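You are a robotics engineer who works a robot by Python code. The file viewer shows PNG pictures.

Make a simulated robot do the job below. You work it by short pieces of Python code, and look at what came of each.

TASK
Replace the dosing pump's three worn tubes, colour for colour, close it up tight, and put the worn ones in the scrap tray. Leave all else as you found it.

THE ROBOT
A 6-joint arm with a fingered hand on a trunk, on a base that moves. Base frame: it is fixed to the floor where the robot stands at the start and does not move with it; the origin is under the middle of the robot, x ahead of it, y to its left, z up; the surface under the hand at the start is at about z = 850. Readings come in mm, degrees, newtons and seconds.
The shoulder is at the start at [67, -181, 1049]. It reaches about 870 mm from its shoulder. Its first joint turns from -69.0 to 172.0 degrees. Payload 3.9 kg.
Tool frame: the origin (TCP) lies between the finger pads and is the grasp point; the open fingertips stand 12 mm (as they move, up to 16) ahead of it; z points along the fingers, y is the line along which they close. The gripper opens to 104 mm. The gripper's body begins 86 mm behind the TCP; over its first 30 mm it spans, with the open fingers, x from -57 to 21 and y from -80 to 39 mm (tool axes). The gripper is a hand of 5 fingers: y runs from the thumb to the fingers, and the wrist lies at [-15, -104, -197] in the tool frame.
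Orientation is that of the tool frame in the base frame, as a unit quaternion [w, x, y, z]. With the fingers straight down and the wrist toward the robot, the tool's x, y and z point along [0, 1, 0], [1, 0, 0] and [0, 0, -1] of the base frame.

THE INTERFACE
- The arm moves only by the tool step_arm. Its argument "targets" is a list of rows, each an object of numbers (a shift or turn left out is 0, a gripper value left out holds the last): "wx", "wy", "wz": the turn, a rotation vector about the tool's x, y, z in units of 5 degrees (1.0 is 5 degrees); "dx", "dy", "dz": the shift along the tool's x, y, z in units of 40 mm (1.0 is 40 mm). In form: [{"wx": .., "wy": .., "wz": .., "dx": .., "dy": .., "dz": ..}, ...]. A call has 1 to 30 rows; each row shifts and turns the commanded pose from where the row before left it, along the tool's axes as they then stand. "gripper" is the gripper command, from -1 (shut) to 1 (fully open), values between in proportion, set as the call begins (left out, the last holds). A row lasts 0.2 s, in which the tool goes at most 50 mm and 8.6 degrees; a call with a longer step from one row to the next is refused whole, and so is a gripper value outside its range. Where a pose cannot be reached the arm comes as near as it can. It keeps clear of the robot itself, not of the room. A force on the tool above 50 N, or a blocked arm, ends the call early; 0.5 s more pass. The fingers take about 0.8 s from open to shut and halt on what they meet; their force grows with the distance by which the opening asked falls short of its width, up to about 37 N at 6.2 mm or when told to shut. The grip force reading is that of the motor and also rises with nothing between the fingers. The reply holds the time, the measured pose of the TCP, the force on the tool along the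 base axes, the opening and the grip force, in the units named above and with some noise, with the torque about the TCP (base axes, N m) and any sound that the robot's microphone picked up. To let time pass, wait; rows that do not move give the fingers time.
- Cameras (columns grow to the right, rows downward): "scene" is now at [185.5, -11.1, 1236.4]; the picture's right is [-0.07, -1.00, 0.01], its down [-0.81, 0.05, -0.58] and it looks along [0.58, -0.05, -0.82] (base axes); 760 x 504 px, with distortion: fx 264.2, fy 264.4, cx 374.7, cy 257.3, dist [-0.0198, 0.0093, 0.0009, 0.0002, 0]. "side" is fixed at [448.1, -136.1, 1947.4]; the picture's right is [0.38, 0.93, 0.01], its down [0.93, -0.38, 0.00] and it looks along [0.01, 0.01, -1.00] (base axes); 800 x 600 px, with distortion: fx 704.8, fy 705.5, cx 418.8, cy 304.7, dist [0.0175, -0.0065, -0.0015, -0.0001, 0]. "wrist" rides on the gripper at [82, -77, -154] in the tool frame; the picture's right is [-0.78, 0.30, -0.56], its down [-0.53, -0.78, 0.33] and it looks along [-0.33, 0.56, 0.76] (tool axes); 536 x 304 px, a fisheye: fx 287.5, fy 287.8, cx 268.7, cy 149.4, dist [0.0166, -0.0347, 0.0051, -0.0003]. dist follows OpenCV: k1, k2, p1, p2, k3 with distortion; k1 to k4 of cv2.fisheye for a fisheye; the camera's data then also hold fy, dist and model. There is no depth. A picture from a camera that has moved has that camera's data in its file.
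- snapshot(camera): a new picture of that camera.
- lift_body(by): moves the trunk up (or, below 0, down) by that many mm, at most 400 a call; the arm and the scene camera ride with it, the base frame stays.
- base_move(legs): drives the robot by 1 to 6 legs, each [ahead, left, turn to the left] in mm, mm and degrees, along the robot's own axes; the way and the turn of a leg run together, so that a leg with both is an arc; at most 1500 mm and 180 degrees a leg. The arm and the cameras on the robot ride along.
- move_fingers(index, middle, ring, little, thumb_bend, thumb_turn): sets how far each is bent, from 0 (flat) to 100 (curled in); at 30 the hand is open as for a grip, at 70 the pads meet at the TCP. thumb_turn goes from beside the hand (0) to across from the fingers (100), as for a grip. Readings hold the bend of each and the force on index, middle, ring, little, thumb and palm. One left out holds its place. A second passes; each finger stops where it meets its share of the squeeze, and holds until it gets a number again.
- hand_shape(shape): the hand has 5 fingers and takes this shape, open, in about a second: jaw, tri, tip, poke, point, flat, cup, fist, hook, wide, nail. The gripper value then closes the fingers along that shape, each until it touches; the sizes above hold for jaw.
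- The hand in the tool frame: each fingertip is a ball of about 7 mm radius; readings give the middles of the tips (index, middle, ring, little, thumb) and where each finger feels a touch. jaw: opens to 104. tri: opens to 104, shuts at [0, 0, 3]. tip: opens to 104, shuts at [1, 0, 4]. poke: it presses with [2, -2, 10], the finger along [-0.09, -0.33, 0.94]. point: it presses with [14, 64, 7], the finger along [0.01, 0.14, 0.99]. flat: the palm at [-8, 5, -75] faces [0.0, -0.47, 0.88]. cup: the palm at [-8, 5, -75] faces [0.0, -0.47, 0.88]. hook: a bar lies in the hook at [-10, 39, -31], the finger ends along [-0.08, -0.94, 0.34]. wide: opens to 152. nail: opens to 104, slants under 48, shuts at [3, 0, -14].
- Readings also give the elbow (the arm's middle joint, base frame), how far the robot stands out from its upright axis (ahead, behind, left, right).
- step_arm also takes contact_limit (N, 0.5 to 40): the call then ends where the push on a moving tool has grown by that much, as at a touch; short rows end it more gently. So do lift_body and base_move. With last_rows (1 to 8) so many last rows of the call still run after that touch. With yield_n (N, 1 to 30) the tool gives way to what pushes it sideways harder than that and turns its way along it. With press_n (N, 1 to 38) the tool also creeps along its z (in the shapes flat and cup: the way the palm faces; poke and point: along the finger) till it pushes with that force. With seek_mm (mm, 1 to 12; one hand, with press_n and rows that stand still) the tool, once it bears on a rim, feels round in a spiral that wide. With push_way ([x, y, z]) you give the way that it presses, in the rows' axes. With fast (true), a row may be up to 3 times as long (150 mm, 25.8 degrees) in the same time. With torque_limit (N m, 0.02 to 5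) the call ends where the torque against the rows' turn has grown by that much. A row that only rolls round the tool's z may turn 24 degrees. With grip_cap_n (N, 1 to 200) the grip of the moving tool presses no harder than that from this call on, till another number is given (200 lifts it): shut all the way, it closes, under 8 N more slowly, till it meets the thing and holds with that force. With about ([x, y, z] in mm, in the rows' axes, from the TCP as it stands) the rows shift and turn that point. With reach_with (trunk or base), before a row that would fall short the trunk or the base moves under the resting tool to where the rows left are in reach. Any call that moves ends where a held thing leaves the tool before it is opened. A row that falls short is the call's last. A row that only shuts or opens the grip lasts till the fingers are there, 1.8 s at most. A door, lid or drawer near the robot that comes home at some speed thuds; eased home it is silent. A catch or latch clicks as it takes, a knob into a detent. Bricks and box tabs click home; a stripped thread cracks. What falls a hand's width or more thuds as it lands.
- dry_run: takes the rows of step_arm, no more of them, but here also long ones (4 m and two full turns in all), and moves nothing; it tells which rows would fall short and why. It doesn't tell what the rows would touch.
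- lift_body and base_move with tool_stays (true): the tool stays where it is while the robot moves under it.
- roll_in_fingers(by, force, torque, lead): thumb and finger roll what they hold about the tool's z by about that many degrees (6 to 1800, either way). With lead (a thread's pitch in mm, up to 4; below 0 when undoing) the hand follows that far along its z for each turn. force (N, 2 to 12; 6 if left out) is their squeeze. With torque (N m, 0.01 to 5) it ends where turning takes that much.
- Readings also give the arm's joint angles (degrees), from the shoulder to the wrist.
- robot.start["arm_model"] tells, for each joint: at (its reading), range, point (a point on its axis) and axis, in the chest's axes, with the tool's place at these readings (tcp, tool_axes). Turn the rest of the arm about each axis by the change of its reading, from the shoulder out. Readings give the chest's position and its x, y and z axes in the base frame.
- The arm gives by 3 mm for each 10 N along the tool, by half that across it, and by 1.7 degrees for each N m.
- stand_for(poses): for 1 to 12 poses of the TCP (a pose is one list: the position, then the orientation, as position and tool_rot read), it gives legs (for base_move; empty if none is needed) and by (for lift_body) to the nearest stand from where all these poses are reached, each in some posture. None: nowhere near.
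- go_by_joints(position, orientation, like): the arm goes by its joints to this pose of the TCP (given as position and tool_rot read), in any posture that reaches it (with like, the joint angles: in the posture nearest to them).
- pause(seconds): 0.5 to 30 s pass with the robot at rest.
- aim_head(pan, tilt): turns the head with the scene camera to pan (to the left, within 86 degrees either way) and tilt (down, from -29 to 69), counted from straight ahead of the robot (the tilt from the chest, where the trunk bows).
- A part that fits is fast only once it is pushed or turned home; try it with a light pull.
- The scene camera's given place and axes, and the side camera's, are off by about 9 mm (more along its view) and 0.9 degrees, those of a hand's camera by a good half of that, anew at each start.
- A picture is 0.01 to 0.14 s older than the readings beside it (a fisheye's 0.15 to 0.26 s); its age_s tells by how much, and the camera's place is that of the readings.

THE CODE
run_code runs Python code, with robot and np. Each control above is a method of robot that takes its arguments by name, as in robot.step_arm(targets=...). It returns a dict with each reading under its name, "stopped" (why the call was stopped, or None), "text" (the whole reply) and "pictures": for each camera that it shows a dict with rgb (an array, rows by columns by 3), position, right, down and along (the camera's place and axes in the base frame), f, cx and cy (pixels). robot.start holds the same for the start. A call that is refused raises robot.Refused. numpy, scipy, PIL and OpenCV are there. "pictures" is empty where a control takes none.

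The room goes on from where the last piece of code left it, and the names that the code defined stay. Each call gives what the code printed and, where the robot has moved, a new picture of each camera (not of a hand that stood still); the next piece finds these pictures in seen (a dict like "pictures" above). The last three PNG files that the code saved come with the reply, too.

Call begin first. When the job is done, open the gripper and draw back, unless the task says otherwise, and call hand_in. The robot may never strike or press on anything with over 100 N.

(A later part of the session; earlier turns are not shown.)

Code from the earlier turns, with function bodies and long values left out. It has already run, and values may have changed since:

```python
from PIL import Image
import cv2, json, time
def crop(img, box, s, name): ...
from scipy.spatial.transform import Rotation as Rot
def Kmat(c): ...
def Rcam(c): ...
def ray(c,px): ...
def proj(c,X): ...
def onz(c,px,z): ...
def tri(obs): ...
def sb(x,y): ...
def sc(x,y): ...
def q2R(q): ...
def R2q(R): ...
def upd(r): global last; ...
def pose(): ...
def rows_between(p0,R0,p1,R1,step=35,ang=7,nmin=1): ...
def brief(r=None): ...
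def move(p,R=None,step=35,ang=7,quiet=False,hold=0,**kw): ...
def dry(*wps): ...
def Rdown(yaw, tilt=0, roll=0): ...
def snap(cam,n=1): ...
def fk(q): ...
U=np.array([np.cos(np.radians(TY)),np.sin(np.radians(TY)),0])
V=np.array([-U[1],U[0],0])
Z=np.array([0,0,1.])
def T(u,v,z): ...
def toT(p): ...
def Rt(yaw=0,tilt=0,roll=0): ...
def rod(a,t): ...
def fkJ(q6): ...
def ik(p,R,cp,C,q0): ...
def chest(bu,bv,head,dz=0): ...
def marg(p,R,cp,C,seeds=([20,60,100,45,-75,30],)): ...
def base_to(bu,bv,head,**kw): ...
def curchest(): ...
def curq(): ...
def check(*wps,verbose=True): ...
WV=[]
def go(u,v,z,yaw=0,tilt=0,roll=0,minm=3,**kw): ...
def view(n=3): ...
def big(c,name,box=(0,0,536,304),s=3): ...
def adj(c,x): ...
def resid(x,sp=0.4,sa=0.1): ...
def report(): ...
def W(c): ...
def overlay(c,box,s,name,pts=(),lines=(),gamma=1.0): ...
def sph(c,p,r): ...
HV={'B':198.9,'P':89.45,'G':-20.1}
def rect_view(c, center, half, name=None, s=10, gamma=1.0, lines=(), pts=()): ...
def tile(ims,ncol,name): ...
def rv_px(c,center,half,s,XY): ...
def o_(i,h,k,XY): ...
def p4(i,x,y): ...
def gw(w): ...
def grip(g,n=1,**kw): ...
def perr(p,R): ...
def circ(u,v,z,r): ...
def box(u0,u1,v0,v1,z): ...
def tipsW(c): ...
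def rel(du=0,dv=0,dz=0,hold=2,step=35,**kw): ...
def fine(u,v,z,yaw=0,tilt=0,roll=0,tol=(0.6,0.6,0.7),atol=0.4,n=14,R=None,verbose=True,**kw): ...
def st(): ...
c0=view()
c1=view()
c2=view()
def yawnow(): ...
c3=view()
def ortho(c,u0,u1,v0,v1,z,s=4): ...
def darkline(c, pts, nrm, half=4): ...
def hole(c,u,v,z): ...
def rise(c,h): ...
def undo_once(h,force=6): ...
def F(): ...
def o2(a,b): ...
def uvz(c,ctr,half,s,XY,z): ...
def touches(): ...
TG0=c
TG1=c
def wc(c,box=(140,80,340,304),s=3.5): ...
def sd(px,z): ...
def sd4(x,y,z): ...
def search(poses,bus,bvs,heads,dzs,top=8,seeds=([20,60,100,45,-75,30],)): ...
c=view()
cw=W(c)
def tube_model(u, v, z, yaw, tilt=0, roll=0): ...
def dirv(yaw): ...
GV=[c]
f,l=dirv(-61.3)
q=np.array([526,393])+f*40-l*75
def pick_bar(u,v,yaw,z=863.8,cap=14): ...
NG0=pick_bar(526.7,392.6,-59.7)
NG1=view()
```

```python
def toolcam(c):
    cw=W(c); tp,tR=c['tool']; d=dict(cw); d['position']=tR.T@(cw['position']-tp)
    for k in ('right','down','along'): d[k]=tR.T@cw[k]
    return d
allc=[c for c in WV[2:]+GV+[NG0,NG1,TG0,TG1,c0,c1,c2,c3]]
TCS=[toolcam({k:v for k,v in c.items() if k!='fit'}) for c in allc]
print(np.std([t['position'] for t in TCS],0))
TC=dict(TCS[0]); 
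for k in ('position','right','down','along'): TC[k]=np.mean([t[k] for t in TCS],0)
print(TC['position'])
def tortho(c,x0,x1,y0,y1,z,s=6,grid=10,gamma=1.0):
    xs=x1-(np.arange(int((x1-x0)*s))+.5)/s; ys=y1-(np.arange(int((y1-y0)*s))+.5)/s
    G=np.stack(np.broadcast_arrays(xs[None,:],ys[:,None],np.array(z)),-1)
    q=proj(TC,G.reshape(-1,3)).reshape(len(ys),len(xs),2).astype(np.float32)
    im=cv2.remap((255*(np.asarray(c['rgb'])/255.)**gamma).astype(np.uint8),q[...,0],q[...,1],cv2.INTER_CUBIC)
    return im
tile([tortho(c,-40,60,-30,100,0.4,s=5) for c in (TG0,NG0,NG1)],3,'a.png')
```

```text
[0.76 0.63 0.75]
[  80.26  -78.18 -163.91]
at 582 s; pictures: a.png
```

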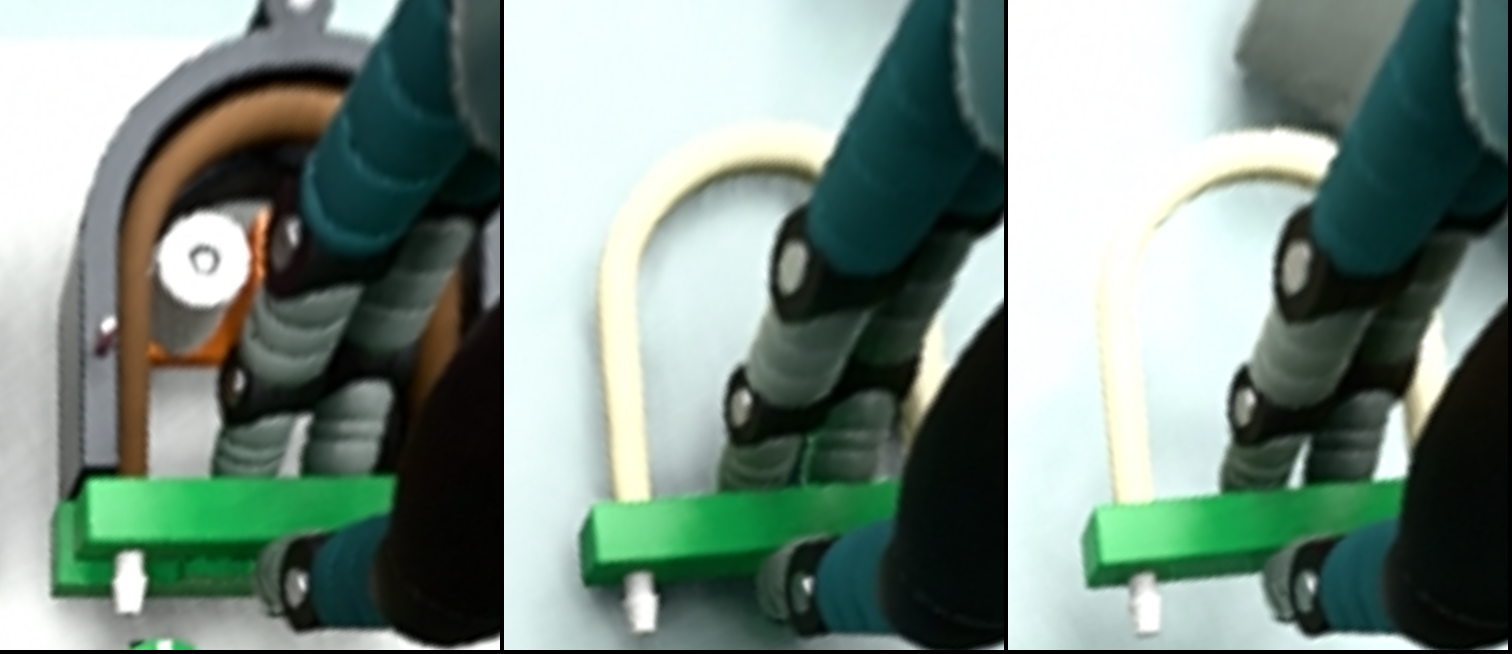

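```python
go(526,391,1040,-30,quiet=True,step=25); st()
base_to(-72,340,10); st()
go(490,0,1020,-4.6,quiet=True,step=25)
fine(478,HV['G']-0.5,965,-4.6,tol=(1,1,1.5),n=6); st()
c=view(4); NG2=c; d=snap('side',3)
tile([tortho(c,-40,60,-30,100,0.4,s=8),tortho(TG0,-40,60,-30,100,0.4,s=8)],2,'a.png')
crop(d['rgb'],(310,260,420,390),8,'b.png')
```

```text
at [ 525.46  394.03 1039.7 ] F [-0.72 -0.08  0.3 ] T [ 0.02 -0.01  0.02] w 4.8 ff 14.1 [8.1, 6.1, 0.0, 0.0, 14.1, 0.0] idx [8.8 7.4 5.1] th [ -0.6 -14.    2.8] stop None ['touch: [[9.4, 2.5, 5.6], [-10.1, 5.3, 3.6], -, -, [-0.3, -9.7, 2.6]]']
base [-72.96 333.02] 10.4 None
at [ 548.29   85.52 1040.1 ] F [ 0.72  0.08 -0.3 ] T [ 0.03 -0.01 -0.02] w 4.5 ff 14.1 [7.7, 6.3, 0.0, 0.0, 13.9, 0.0] idx [9.9 8.1 5.6] th [ -0.6 -14.    2.8] stop None ['touch: [[8.5, 2.8, 5.5], [-8.5, 5.7, 4.0], -, -, [1.2, -9.7, 3.0]]']
fine 4 at [478.94 -19.94 965.4 ] err [-0.94 -0.66 -0.4 ] [-0.25  0.04 -0.04] F [0.01 0.39 0.13] None
at [478.94 -19.94 965.4 ] F [0.01 0.39 0.13] T [-0.    0.01  0.04] w 4.3 ff 13.7 [8.7, 5.5, 0.0, 0.0, 14.1, 0.1] idx [9.9 8.1 5.6] th [  2.4 -13.3   3.5] stop None ['touch: [[10.0, 3.3, 4.9], [-8.6, 4.3, 4.9], -, -, [2.2, -7.8, 3.4]]']
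at 593 s; pictures: scene, wrist, side, a.png, b.png
```

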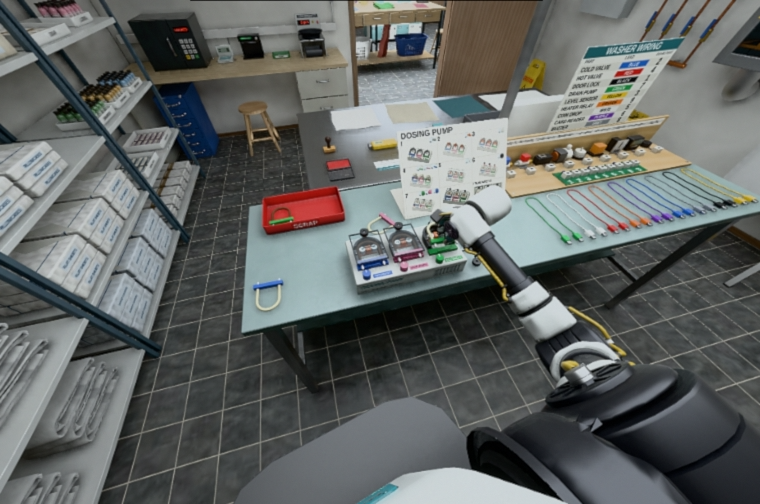

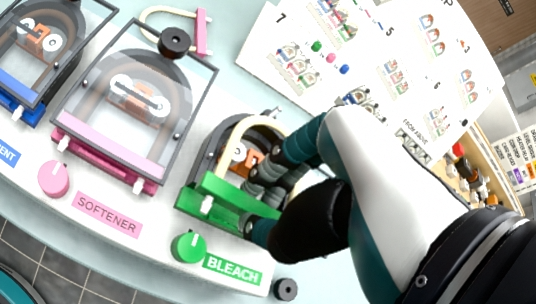

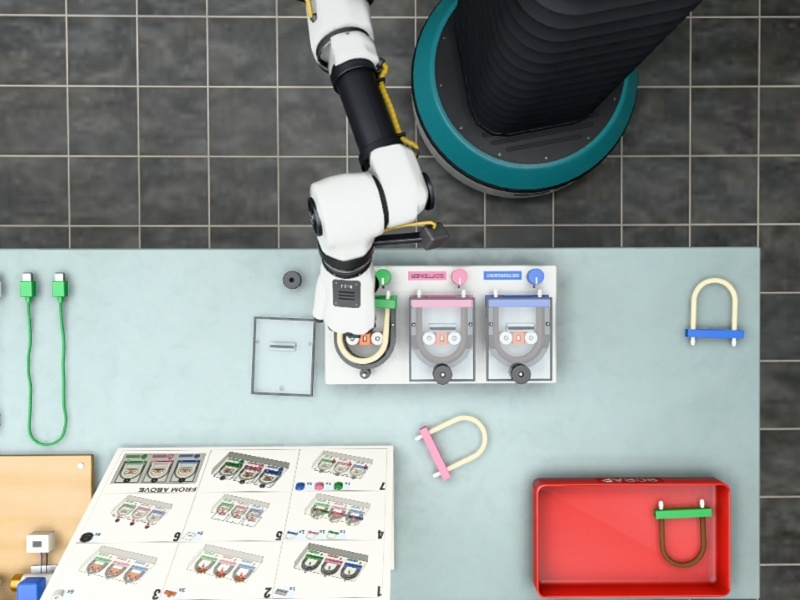

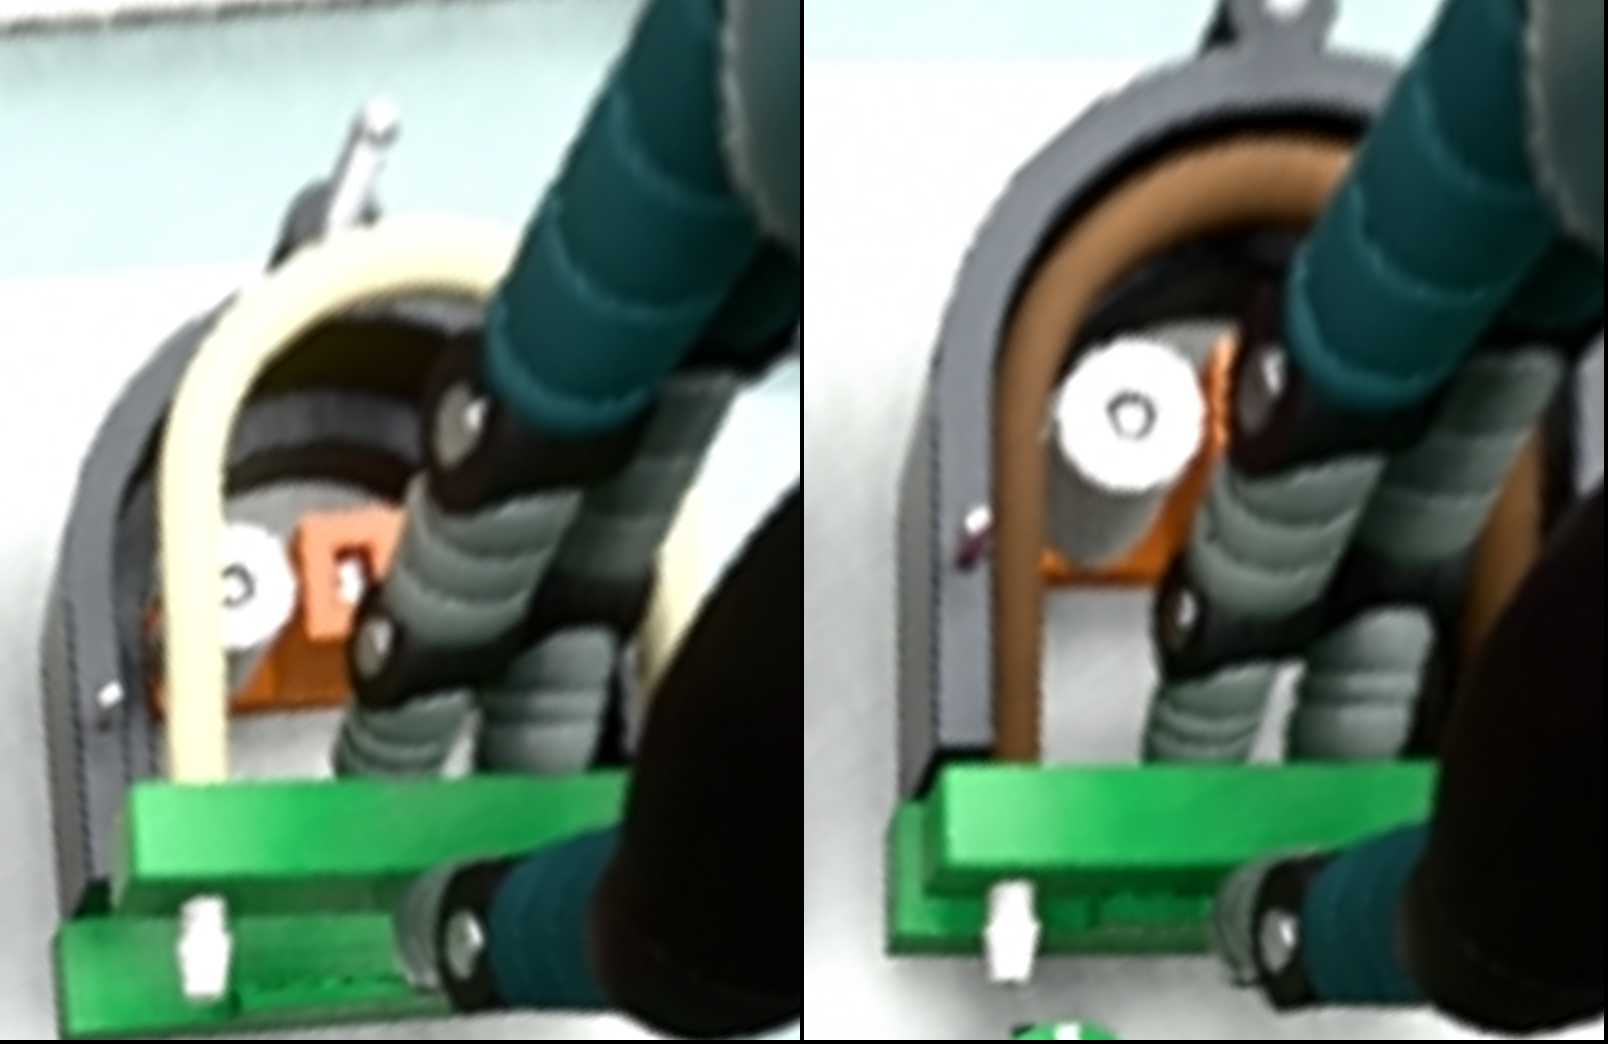

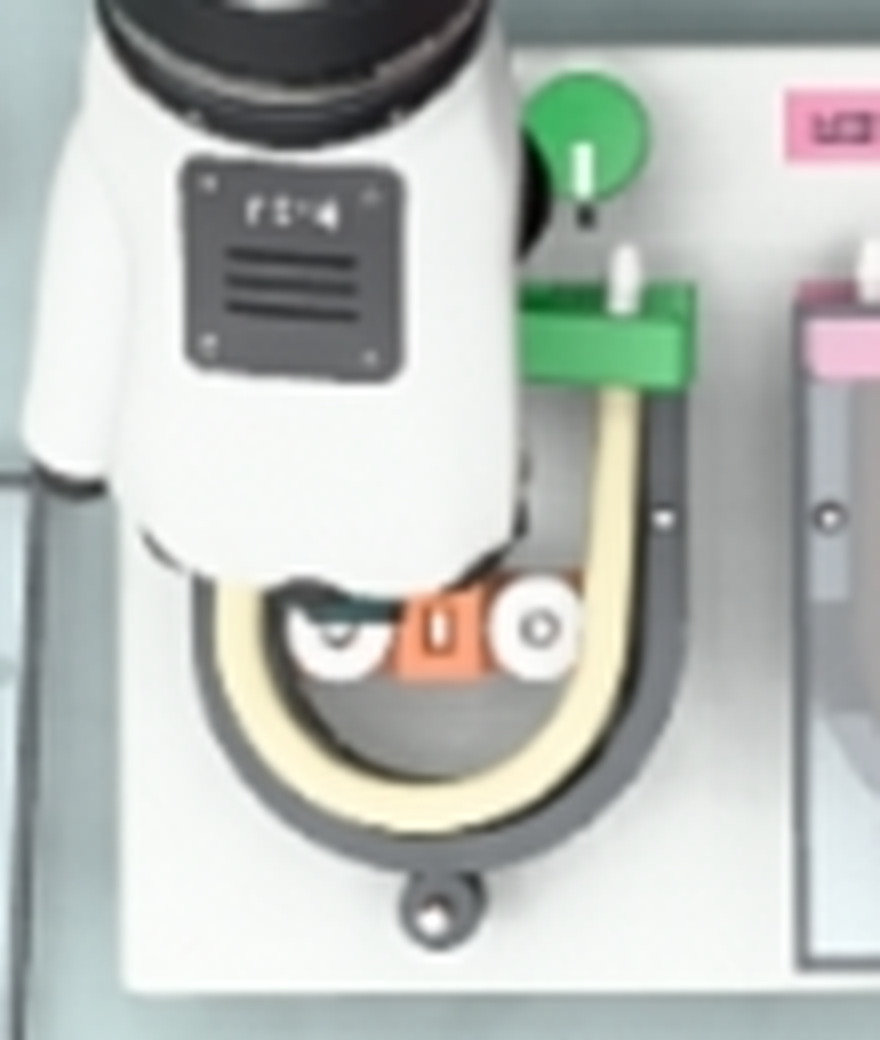

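```python
fine(476.3,-21.2,950,-2.3,-5,tol=(0.7,0.6,1.0),n=8,contact_limit=3); st()
c=view(2); NG3=c; d=snap('side',3)
im=np.array(Image.fromarray(d['rgb']).crop((310,260,420,390)).resize((880,1040),Image.LANCZOS))
tile([tortho(c,-30,60,-30,100,0.4,s=8),im],2,'a.png')
```

```text
fine 4 at [476.94 -21.39 950.2 ] err [-0.64  0.19 -0.2 ] [ 0.09 -0.01 -0.12] F [-0.4  -0.43 -0.49] None
at [476.94 -21.39 950.2 ] F [-0.4  -0.43 -0.49] T [-0.   -0.04 -0.02] w 4.4 ff 14.0 [8.5, 6.1, 0.1, 0.0, 14.6, 0.0] idx [9.9 8.1 5.6] th [  0.8 -12.5   2.8] stop None ['touch: [[9.1, 4.6, 6.1], [-8.1, 5.2, 3.8], -, -, [0.5, -8.6, 3.5]]']
at 597 s; pictures: scene, wrist, side, a.png
```

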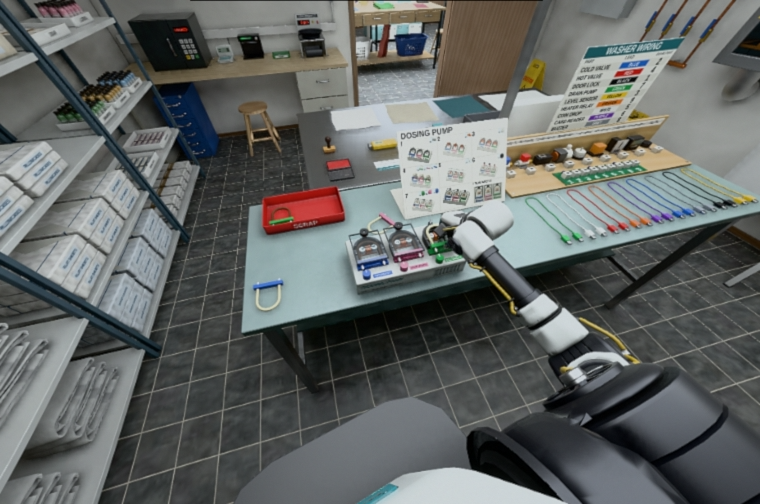

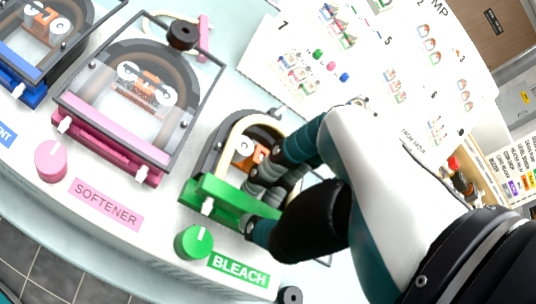

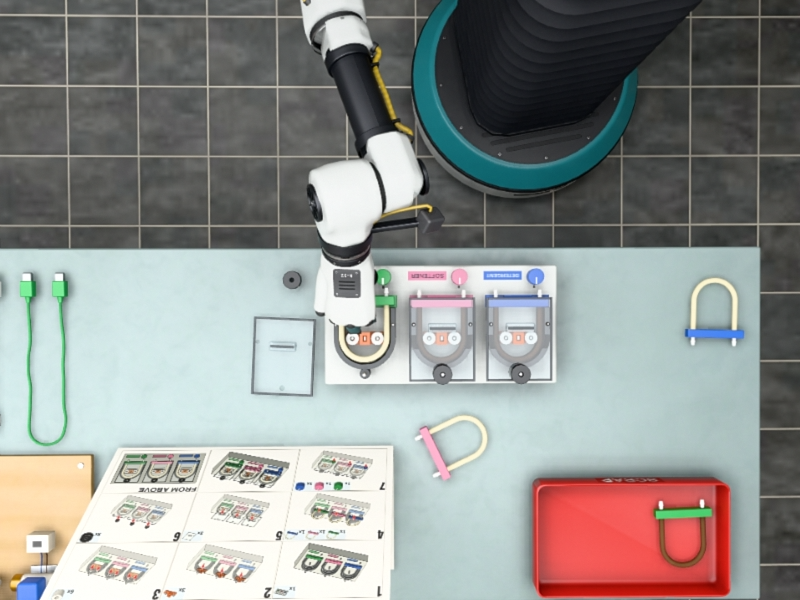

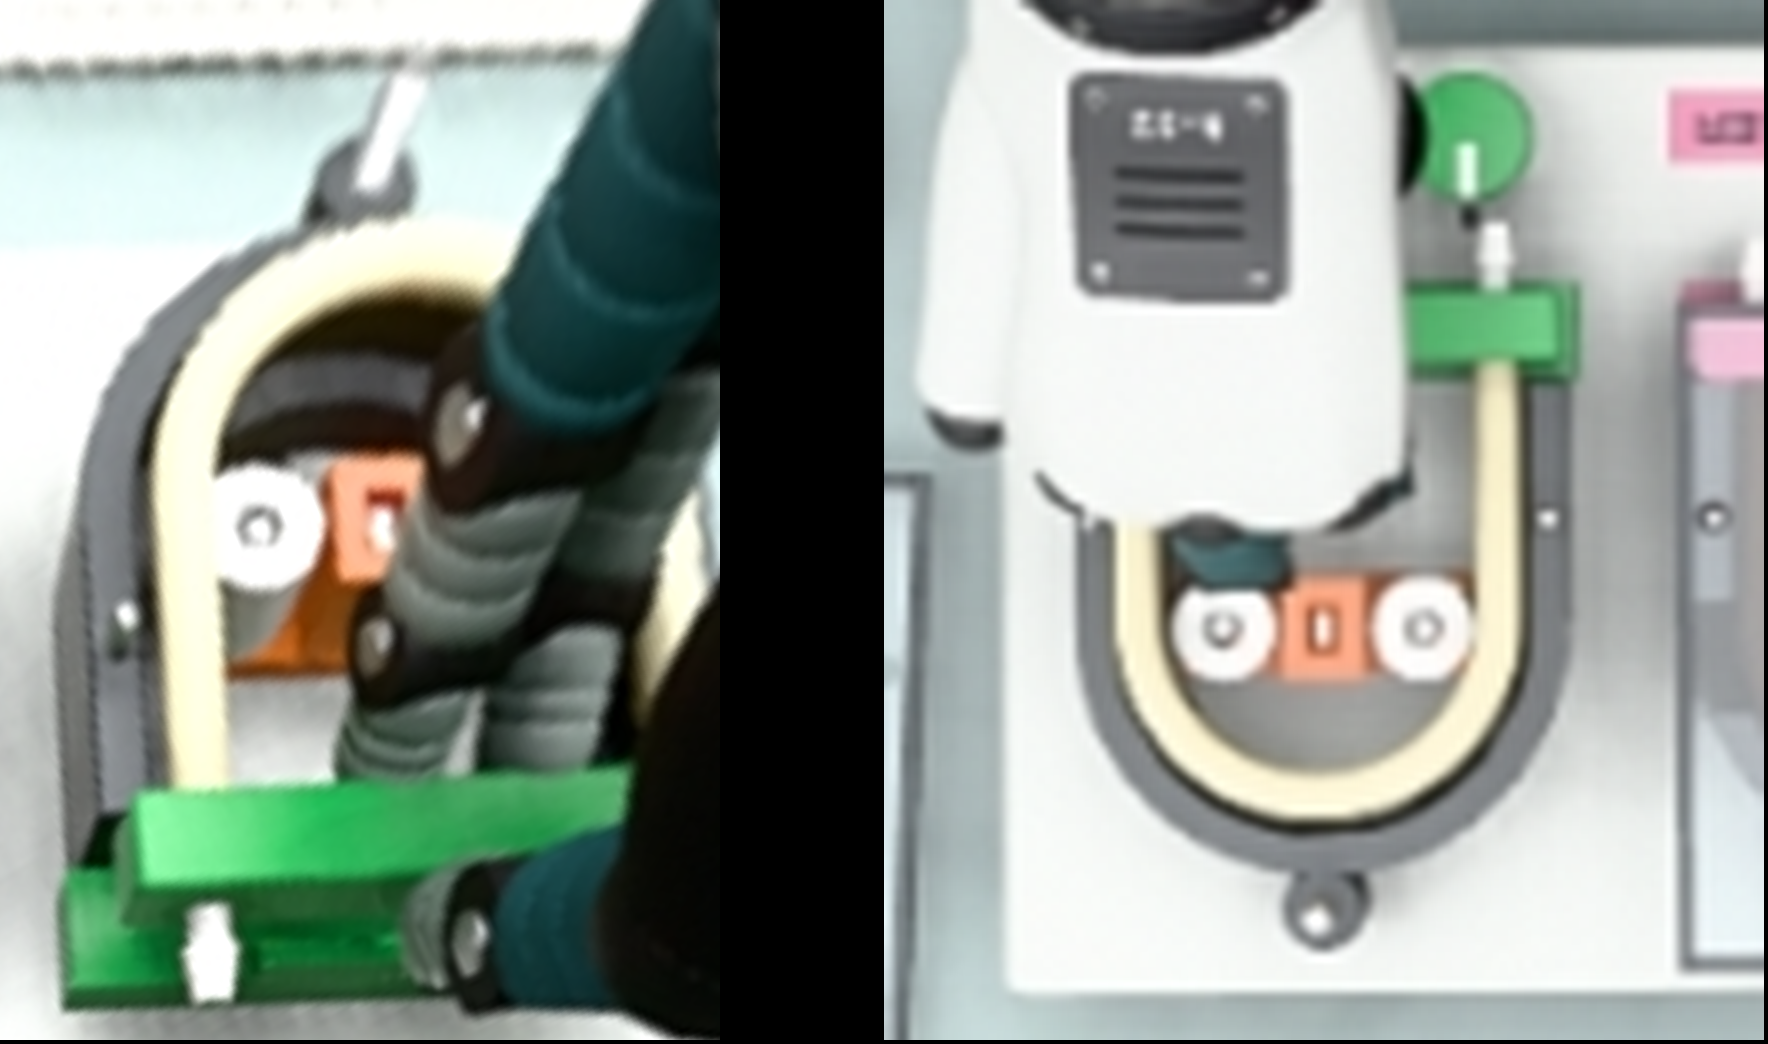

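```python
def sideview(h,s=8,n=3):
    d=snap('side',n); x0={'G':310,'P':388,'B':465}[h]
    return np.array(Image.fromarray(d['rgb']).crop((x0,260,x0+110,390)).resize((110*s,130*s),Image.LANCZOS))
fine(478.2,-21.0,942,-3,-5,tol=(0.7,0.8,0.8),n=6,contact_limit=3); st()
c=view(2)
tile([tortho(c,-30,60,-30,100,0.4,s=8),sideview('G')],2,'a.png')
```

```text
fine 2 at [477.65 -21.   942.3 ] err [ 0.55 -0.   -0.3 ] [-0.12 -0.03  0.35] F [ 0.04  0.04 -0.26] None
at [477.65 -21.   942.3 ] F [ 0.04  0.04 -0.26] T [ 0.   -0.01 -0.01] w 4.4 ff 13.7 [8.3, 6.3, 0.0, 0.0, 14.6, 0.0] idx [9.2 8.  4.7] th [ -0.2 -13.    3. ] stop None ['touch: [[8.5, 4.3, 5.3], [-8.9, 4.9, 3.9], -, -, [-0.1, -8.3, 3.9]]']
at 600 s; pictures: scene, wrist, side, a.png
```

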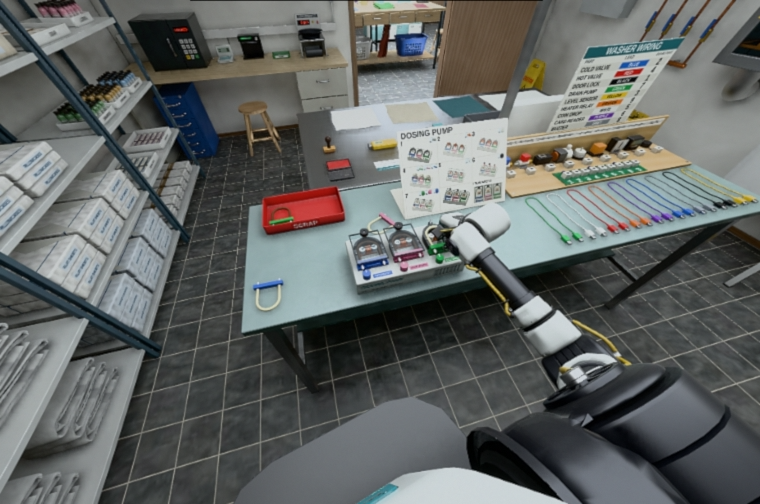

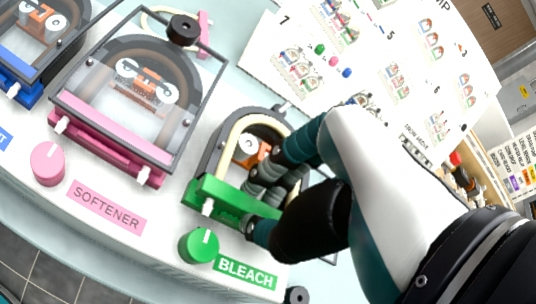

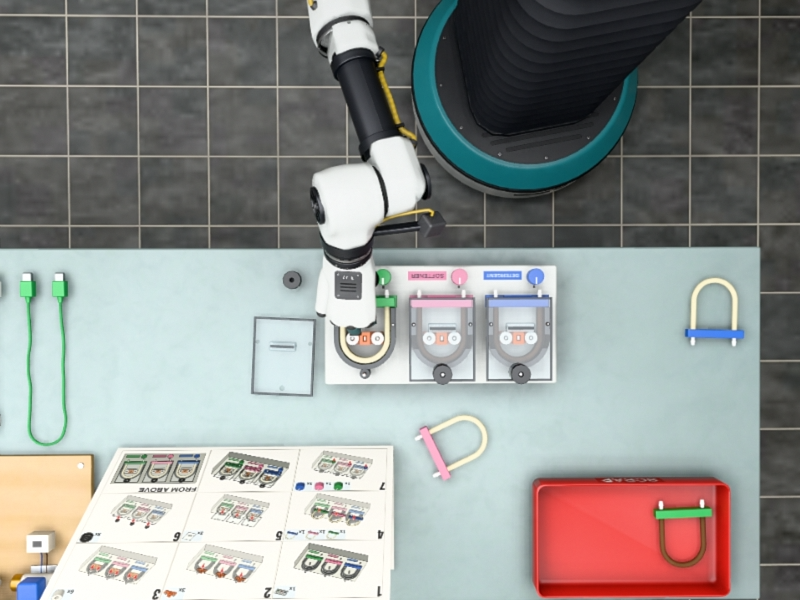

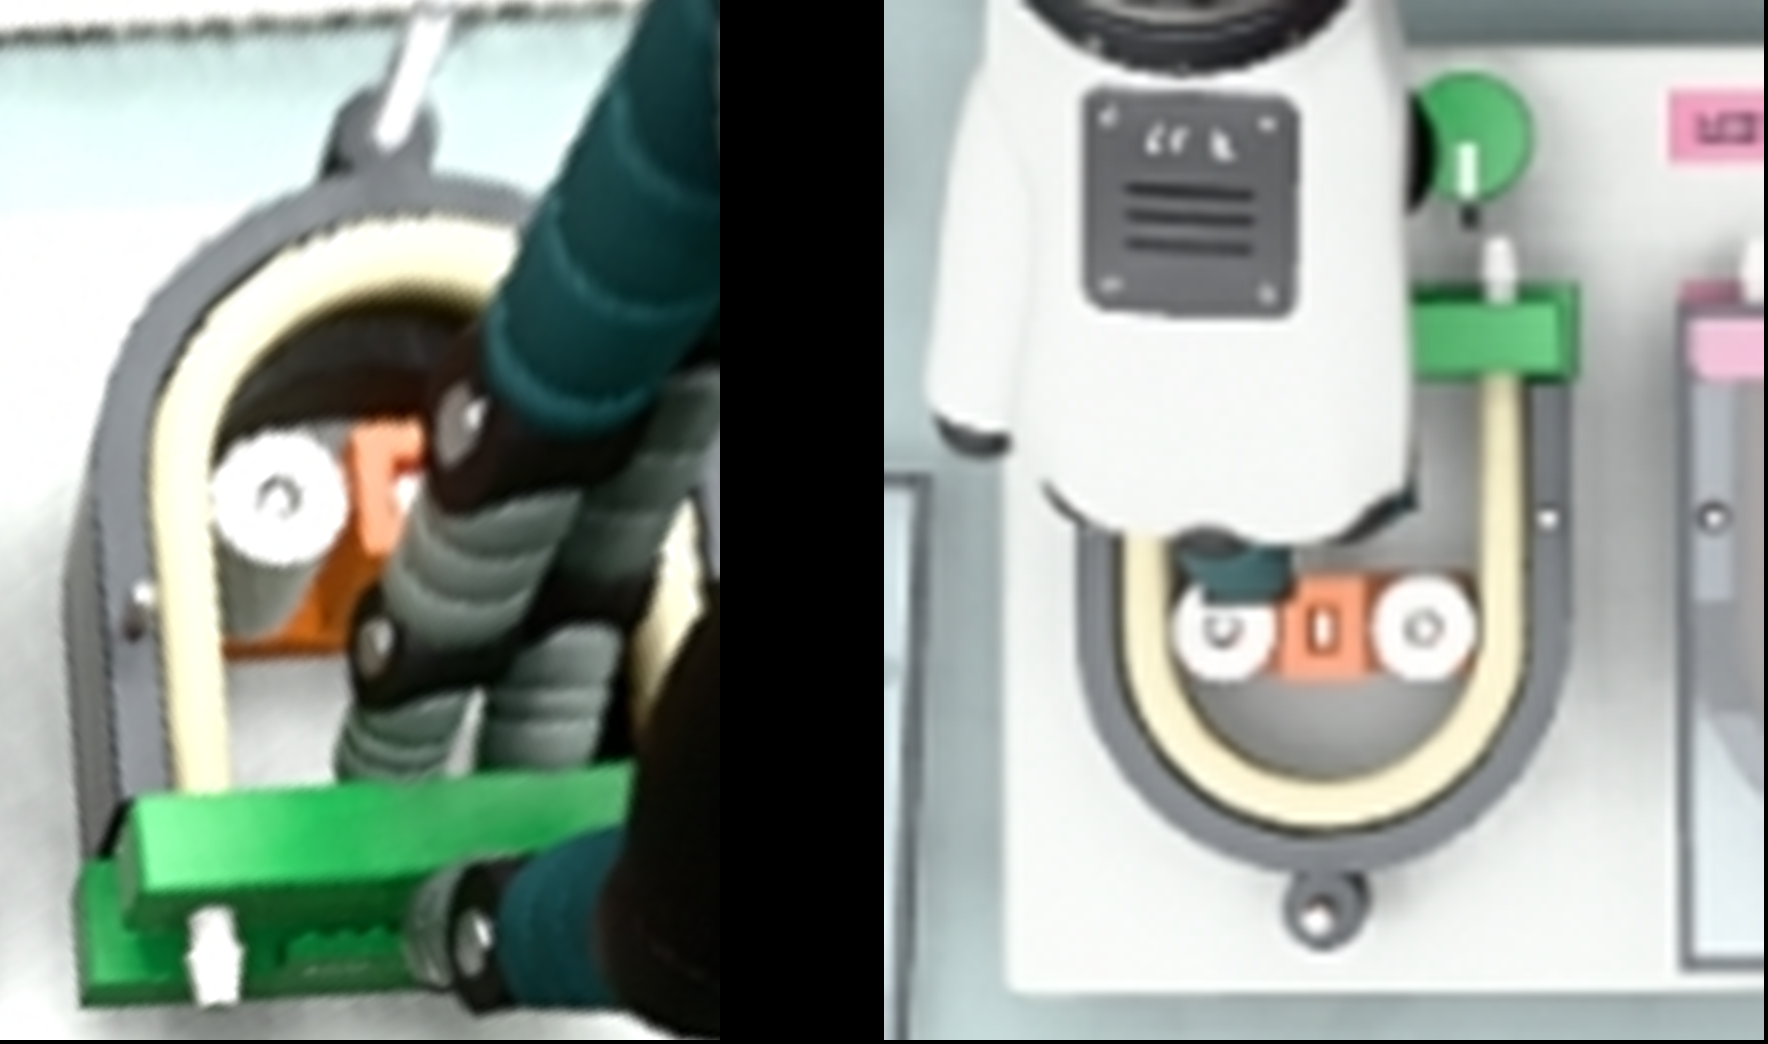

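```python
rel(0.7,0,-2,step=1,contact_limit=3); st()
r=rel(0,0,-8,step=1,contact_limit=3); st()
upd(robot.pause(seconds=0.5)); st()
c=view(2)
tile([tortho(c,-30,60,-30,100,0.4,s=8),sideview('G')],2,'a.png')
```

```text
at [478.81 -20.42 940.6 ] F [-0.17 -0.37 -0.14] T [ 0.05  0.01 -0.03] w 4.4 ff 14.1 [8.3, 6.2, 0.0, 0.0, 14.5, 0.1] idx [9.2 8.  4.7] th [ -0.2 -13.    3. ] stop None ['touch: [[9.0, 3.9, 5.0], [-9.6, 5.2, 4.2], -, -, [0.3, -7.9, 1.9]]']
at [479.39 -19.97 939.6 ] F [-0.02 -0.22  0.3 ] T [0.03 0.02 0.  ] w 4.4 ff 13.6 [8.5, 6.2, 0.1, 0.0, 15.1, 0.0] idx [9.2 8.  4.7] th [ -0.2 -13.    3. ] stop stopped in row 5: the force on the tool changed by as much as was asked; the commanded pose now lies on the row's line, as far along as the tool got ['touch: [[8.2, 3.9, 5.5], [-8.9, 4.7, 4.2], -, -, [0.3, -7.9, 2.4]]']
at [479.31 -19.79 939.7 ] F [-0.26 -0.27  0.18] T [ 0.   -0.03 -0.01] w 4.4 ff 14.2 [8.5, 6.3, 0.0, 0.0, 15.1, 0.1] idx [9.2 8.  4.7] th [ -0.2 -13.    3. ] stop None ['touch: [[9.3, 3.5, 4.6], [-9.4, 5.1, 4.0], -, -, [0.2, -7.9, 3.0]]']
at 603 s; pictures: scene, wrist, side, a.png
```

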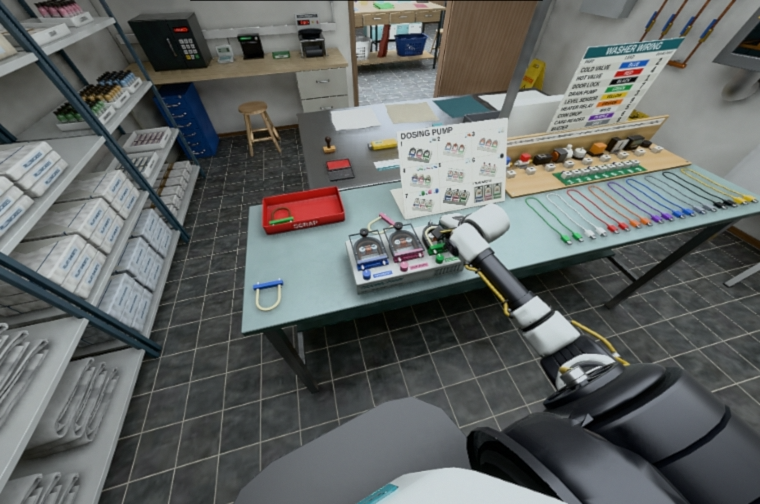

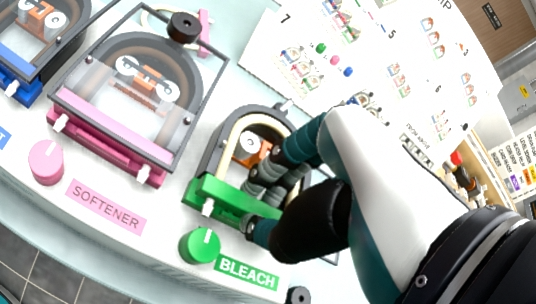

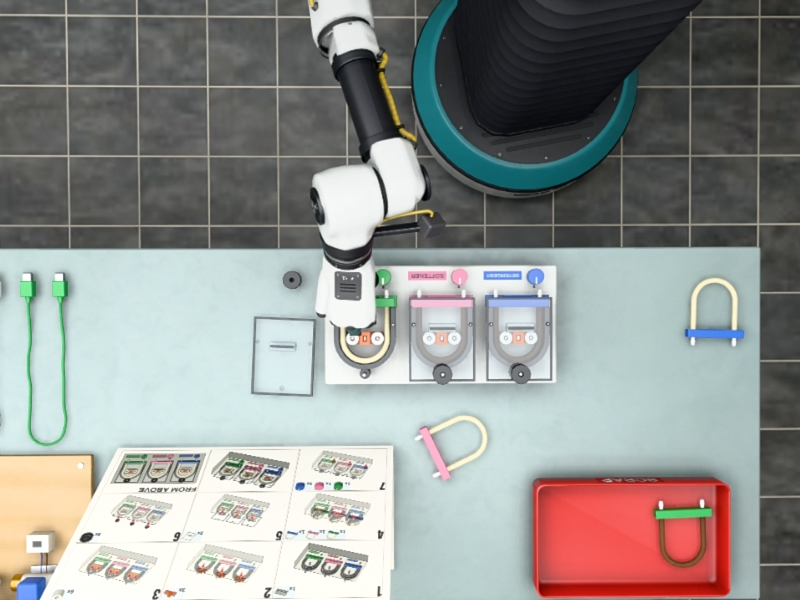

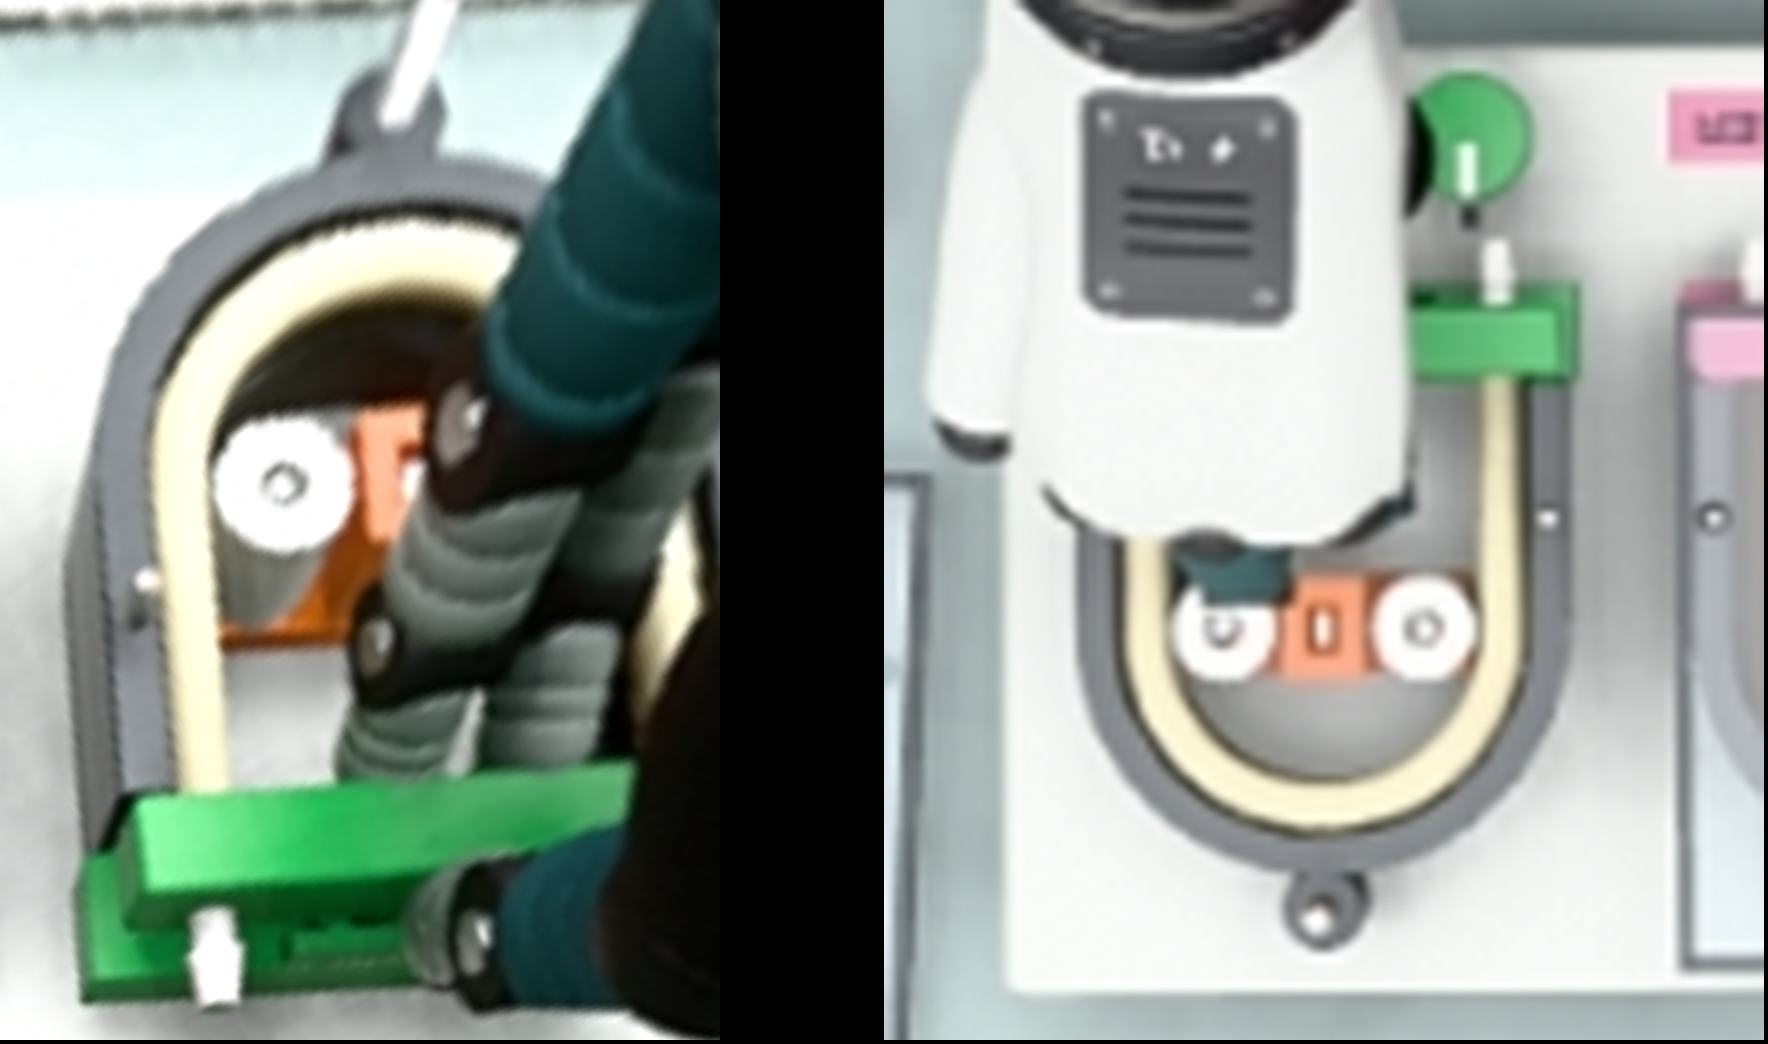

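```python
for i in range(5):
    rel(0.6,0,0,hold=3); st()
    if F()[0]<-0.9: break
for i in range(7):
    rel(0,0,-1,hold=3); st()
    if F()[2]>2.5: break
c=view(2)
tile([tortho(c,-30,60,-30,100,0.4,s=8),sideview('G')],2,'a.png')
```

```text
at [479.8  -19.91 939.5 ] F [-0.45  0.27  0.66] T [ 0.05  0.03 -0.02] w 4.4 ff 14.2 [8.7, 6.0, 0.0, 0.1, 16.2, 0.1] idx [9.2 8.  4.7] th [ -0.2 -13.    3. ] stop None ['touch: [[8.4, 4.4, 4.9], [-8.8, 5.0, 4.2], -, -, [-0.2, -9.1, 3.6]]']
at [479.93 -19.97 939.5 ] F [-1.03  0.35  1.32] T [-0.03  0.05 -0.02] w 4.4 ff 14.0 [8.6, 5.8, 0.0, 0.1, 16.7, 0.0] idx [9.2 8.  4.7] th [ -0.2 -13.    3. ] stop None ['touch: [[9.3, 4.6, 4.9], [-8.8, 5.6, 3.7], -, -, [0.2, -8.7, 3.5]]']
at [480.27 -21.34 938.3 ] F [-1.66 -0.52  2.43] T [-0.01  0.04 -0.04] w 4.4 ff 14.2 [8.6, 5.6, 0.0, 0.0, 18.9, 0.0] idx [9.2 8.  4.7] th [ -0.2 -13.    3. ] stop None ['touch: [[8.6, 3.7, 5.0], [-8.9, 4.7, 3.9], -, -, [-0.3, -9.4, 3.8]]']
at [480.53 -21.45 938.3 ] F [-3.46  0.8   3.38] T [-0.04  0.09 -0.03] w 4.4 ff 13.6 [8.2, 5.3, 0.0, 0.0, 19.4, 0.0] idx [9.2 8.  4.7] th [ -0.2 -13.    3. ] stop None ['touch: [[9.1, 4.1, 3.6], [-9.5, 5.3, 3.3], -, -, [0.5, -9.4, 4.5]]']
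at 607 s; pictures: scene, wrist, side, a.png
```

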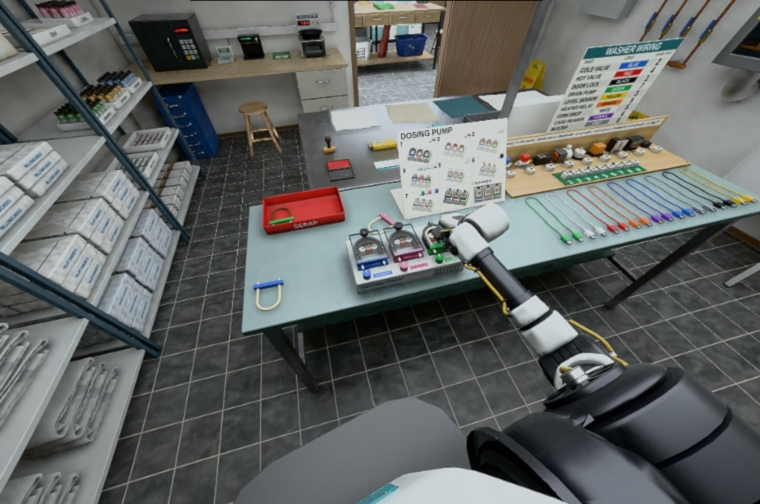

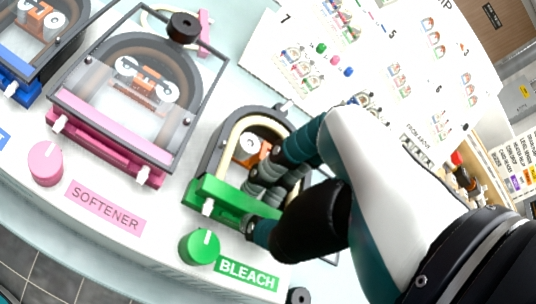

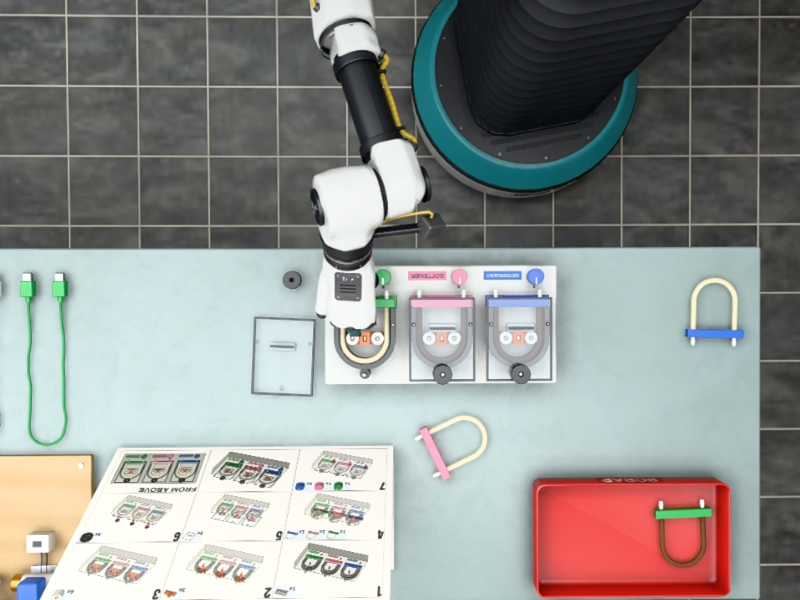

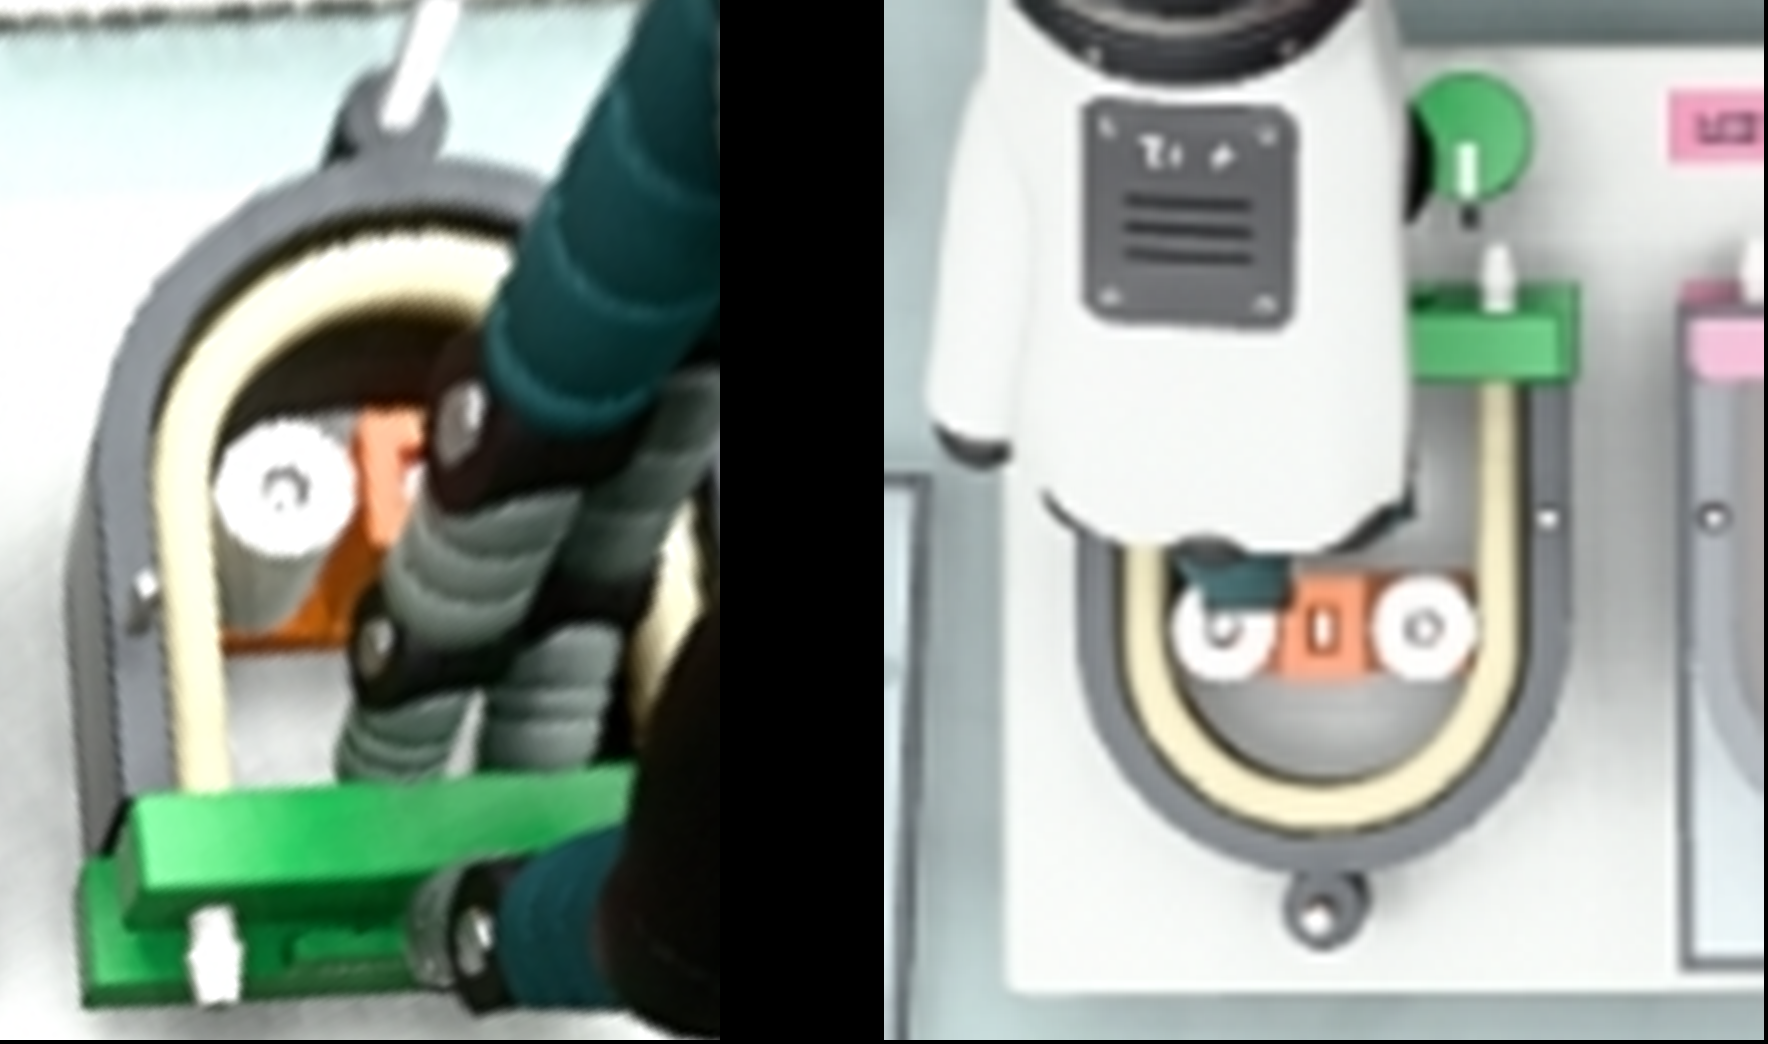

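```python
rel(-1.5,0,0.5); st()
grip(gw(24),2); st()
rel(0,0,25,step=6,contact_limit=4)
go(530,-120,990,quiet=True); OV2=[view()]
go(490,-50,985,quiet=True); OV2.append(view())
tile([rect_view(W(c),T(520,HV['G'],930),(55,70),s=7,gamma=0.8) for c in OV2],2,'a.png')
```

```text
at [480.08 -21.42 938.2 ] F [-0.09 -0.71  2.86] T [-0.05  0.08  0.01] w 4.5 ff 14.2 [9.2, 6.2, 0.0, 0.1, 18.2, 0.0] idx [9.2 8.  4.7] th [ -0.2 -13.    3. ] stop None ['touch: [[8.7, 3.3, 4.9], [-9.1, 5.4, 3.9], -, -, [0.6, -8.8, 3.7]]']
at [479.19 -21.89 937.2 ] F [ 0.05 -0.21  1.02] T [0.02 0.01 0.04] w 24.7 ff 0.1 [0.1, 0.0, 0.1, 0.0, 0.1, 0.0] idx [ 9.3 19.7  3. ] th [ -0.3 -19.7   3.3] stop None []
at 614 s; pictures: scene, wrist, side, a.png
```

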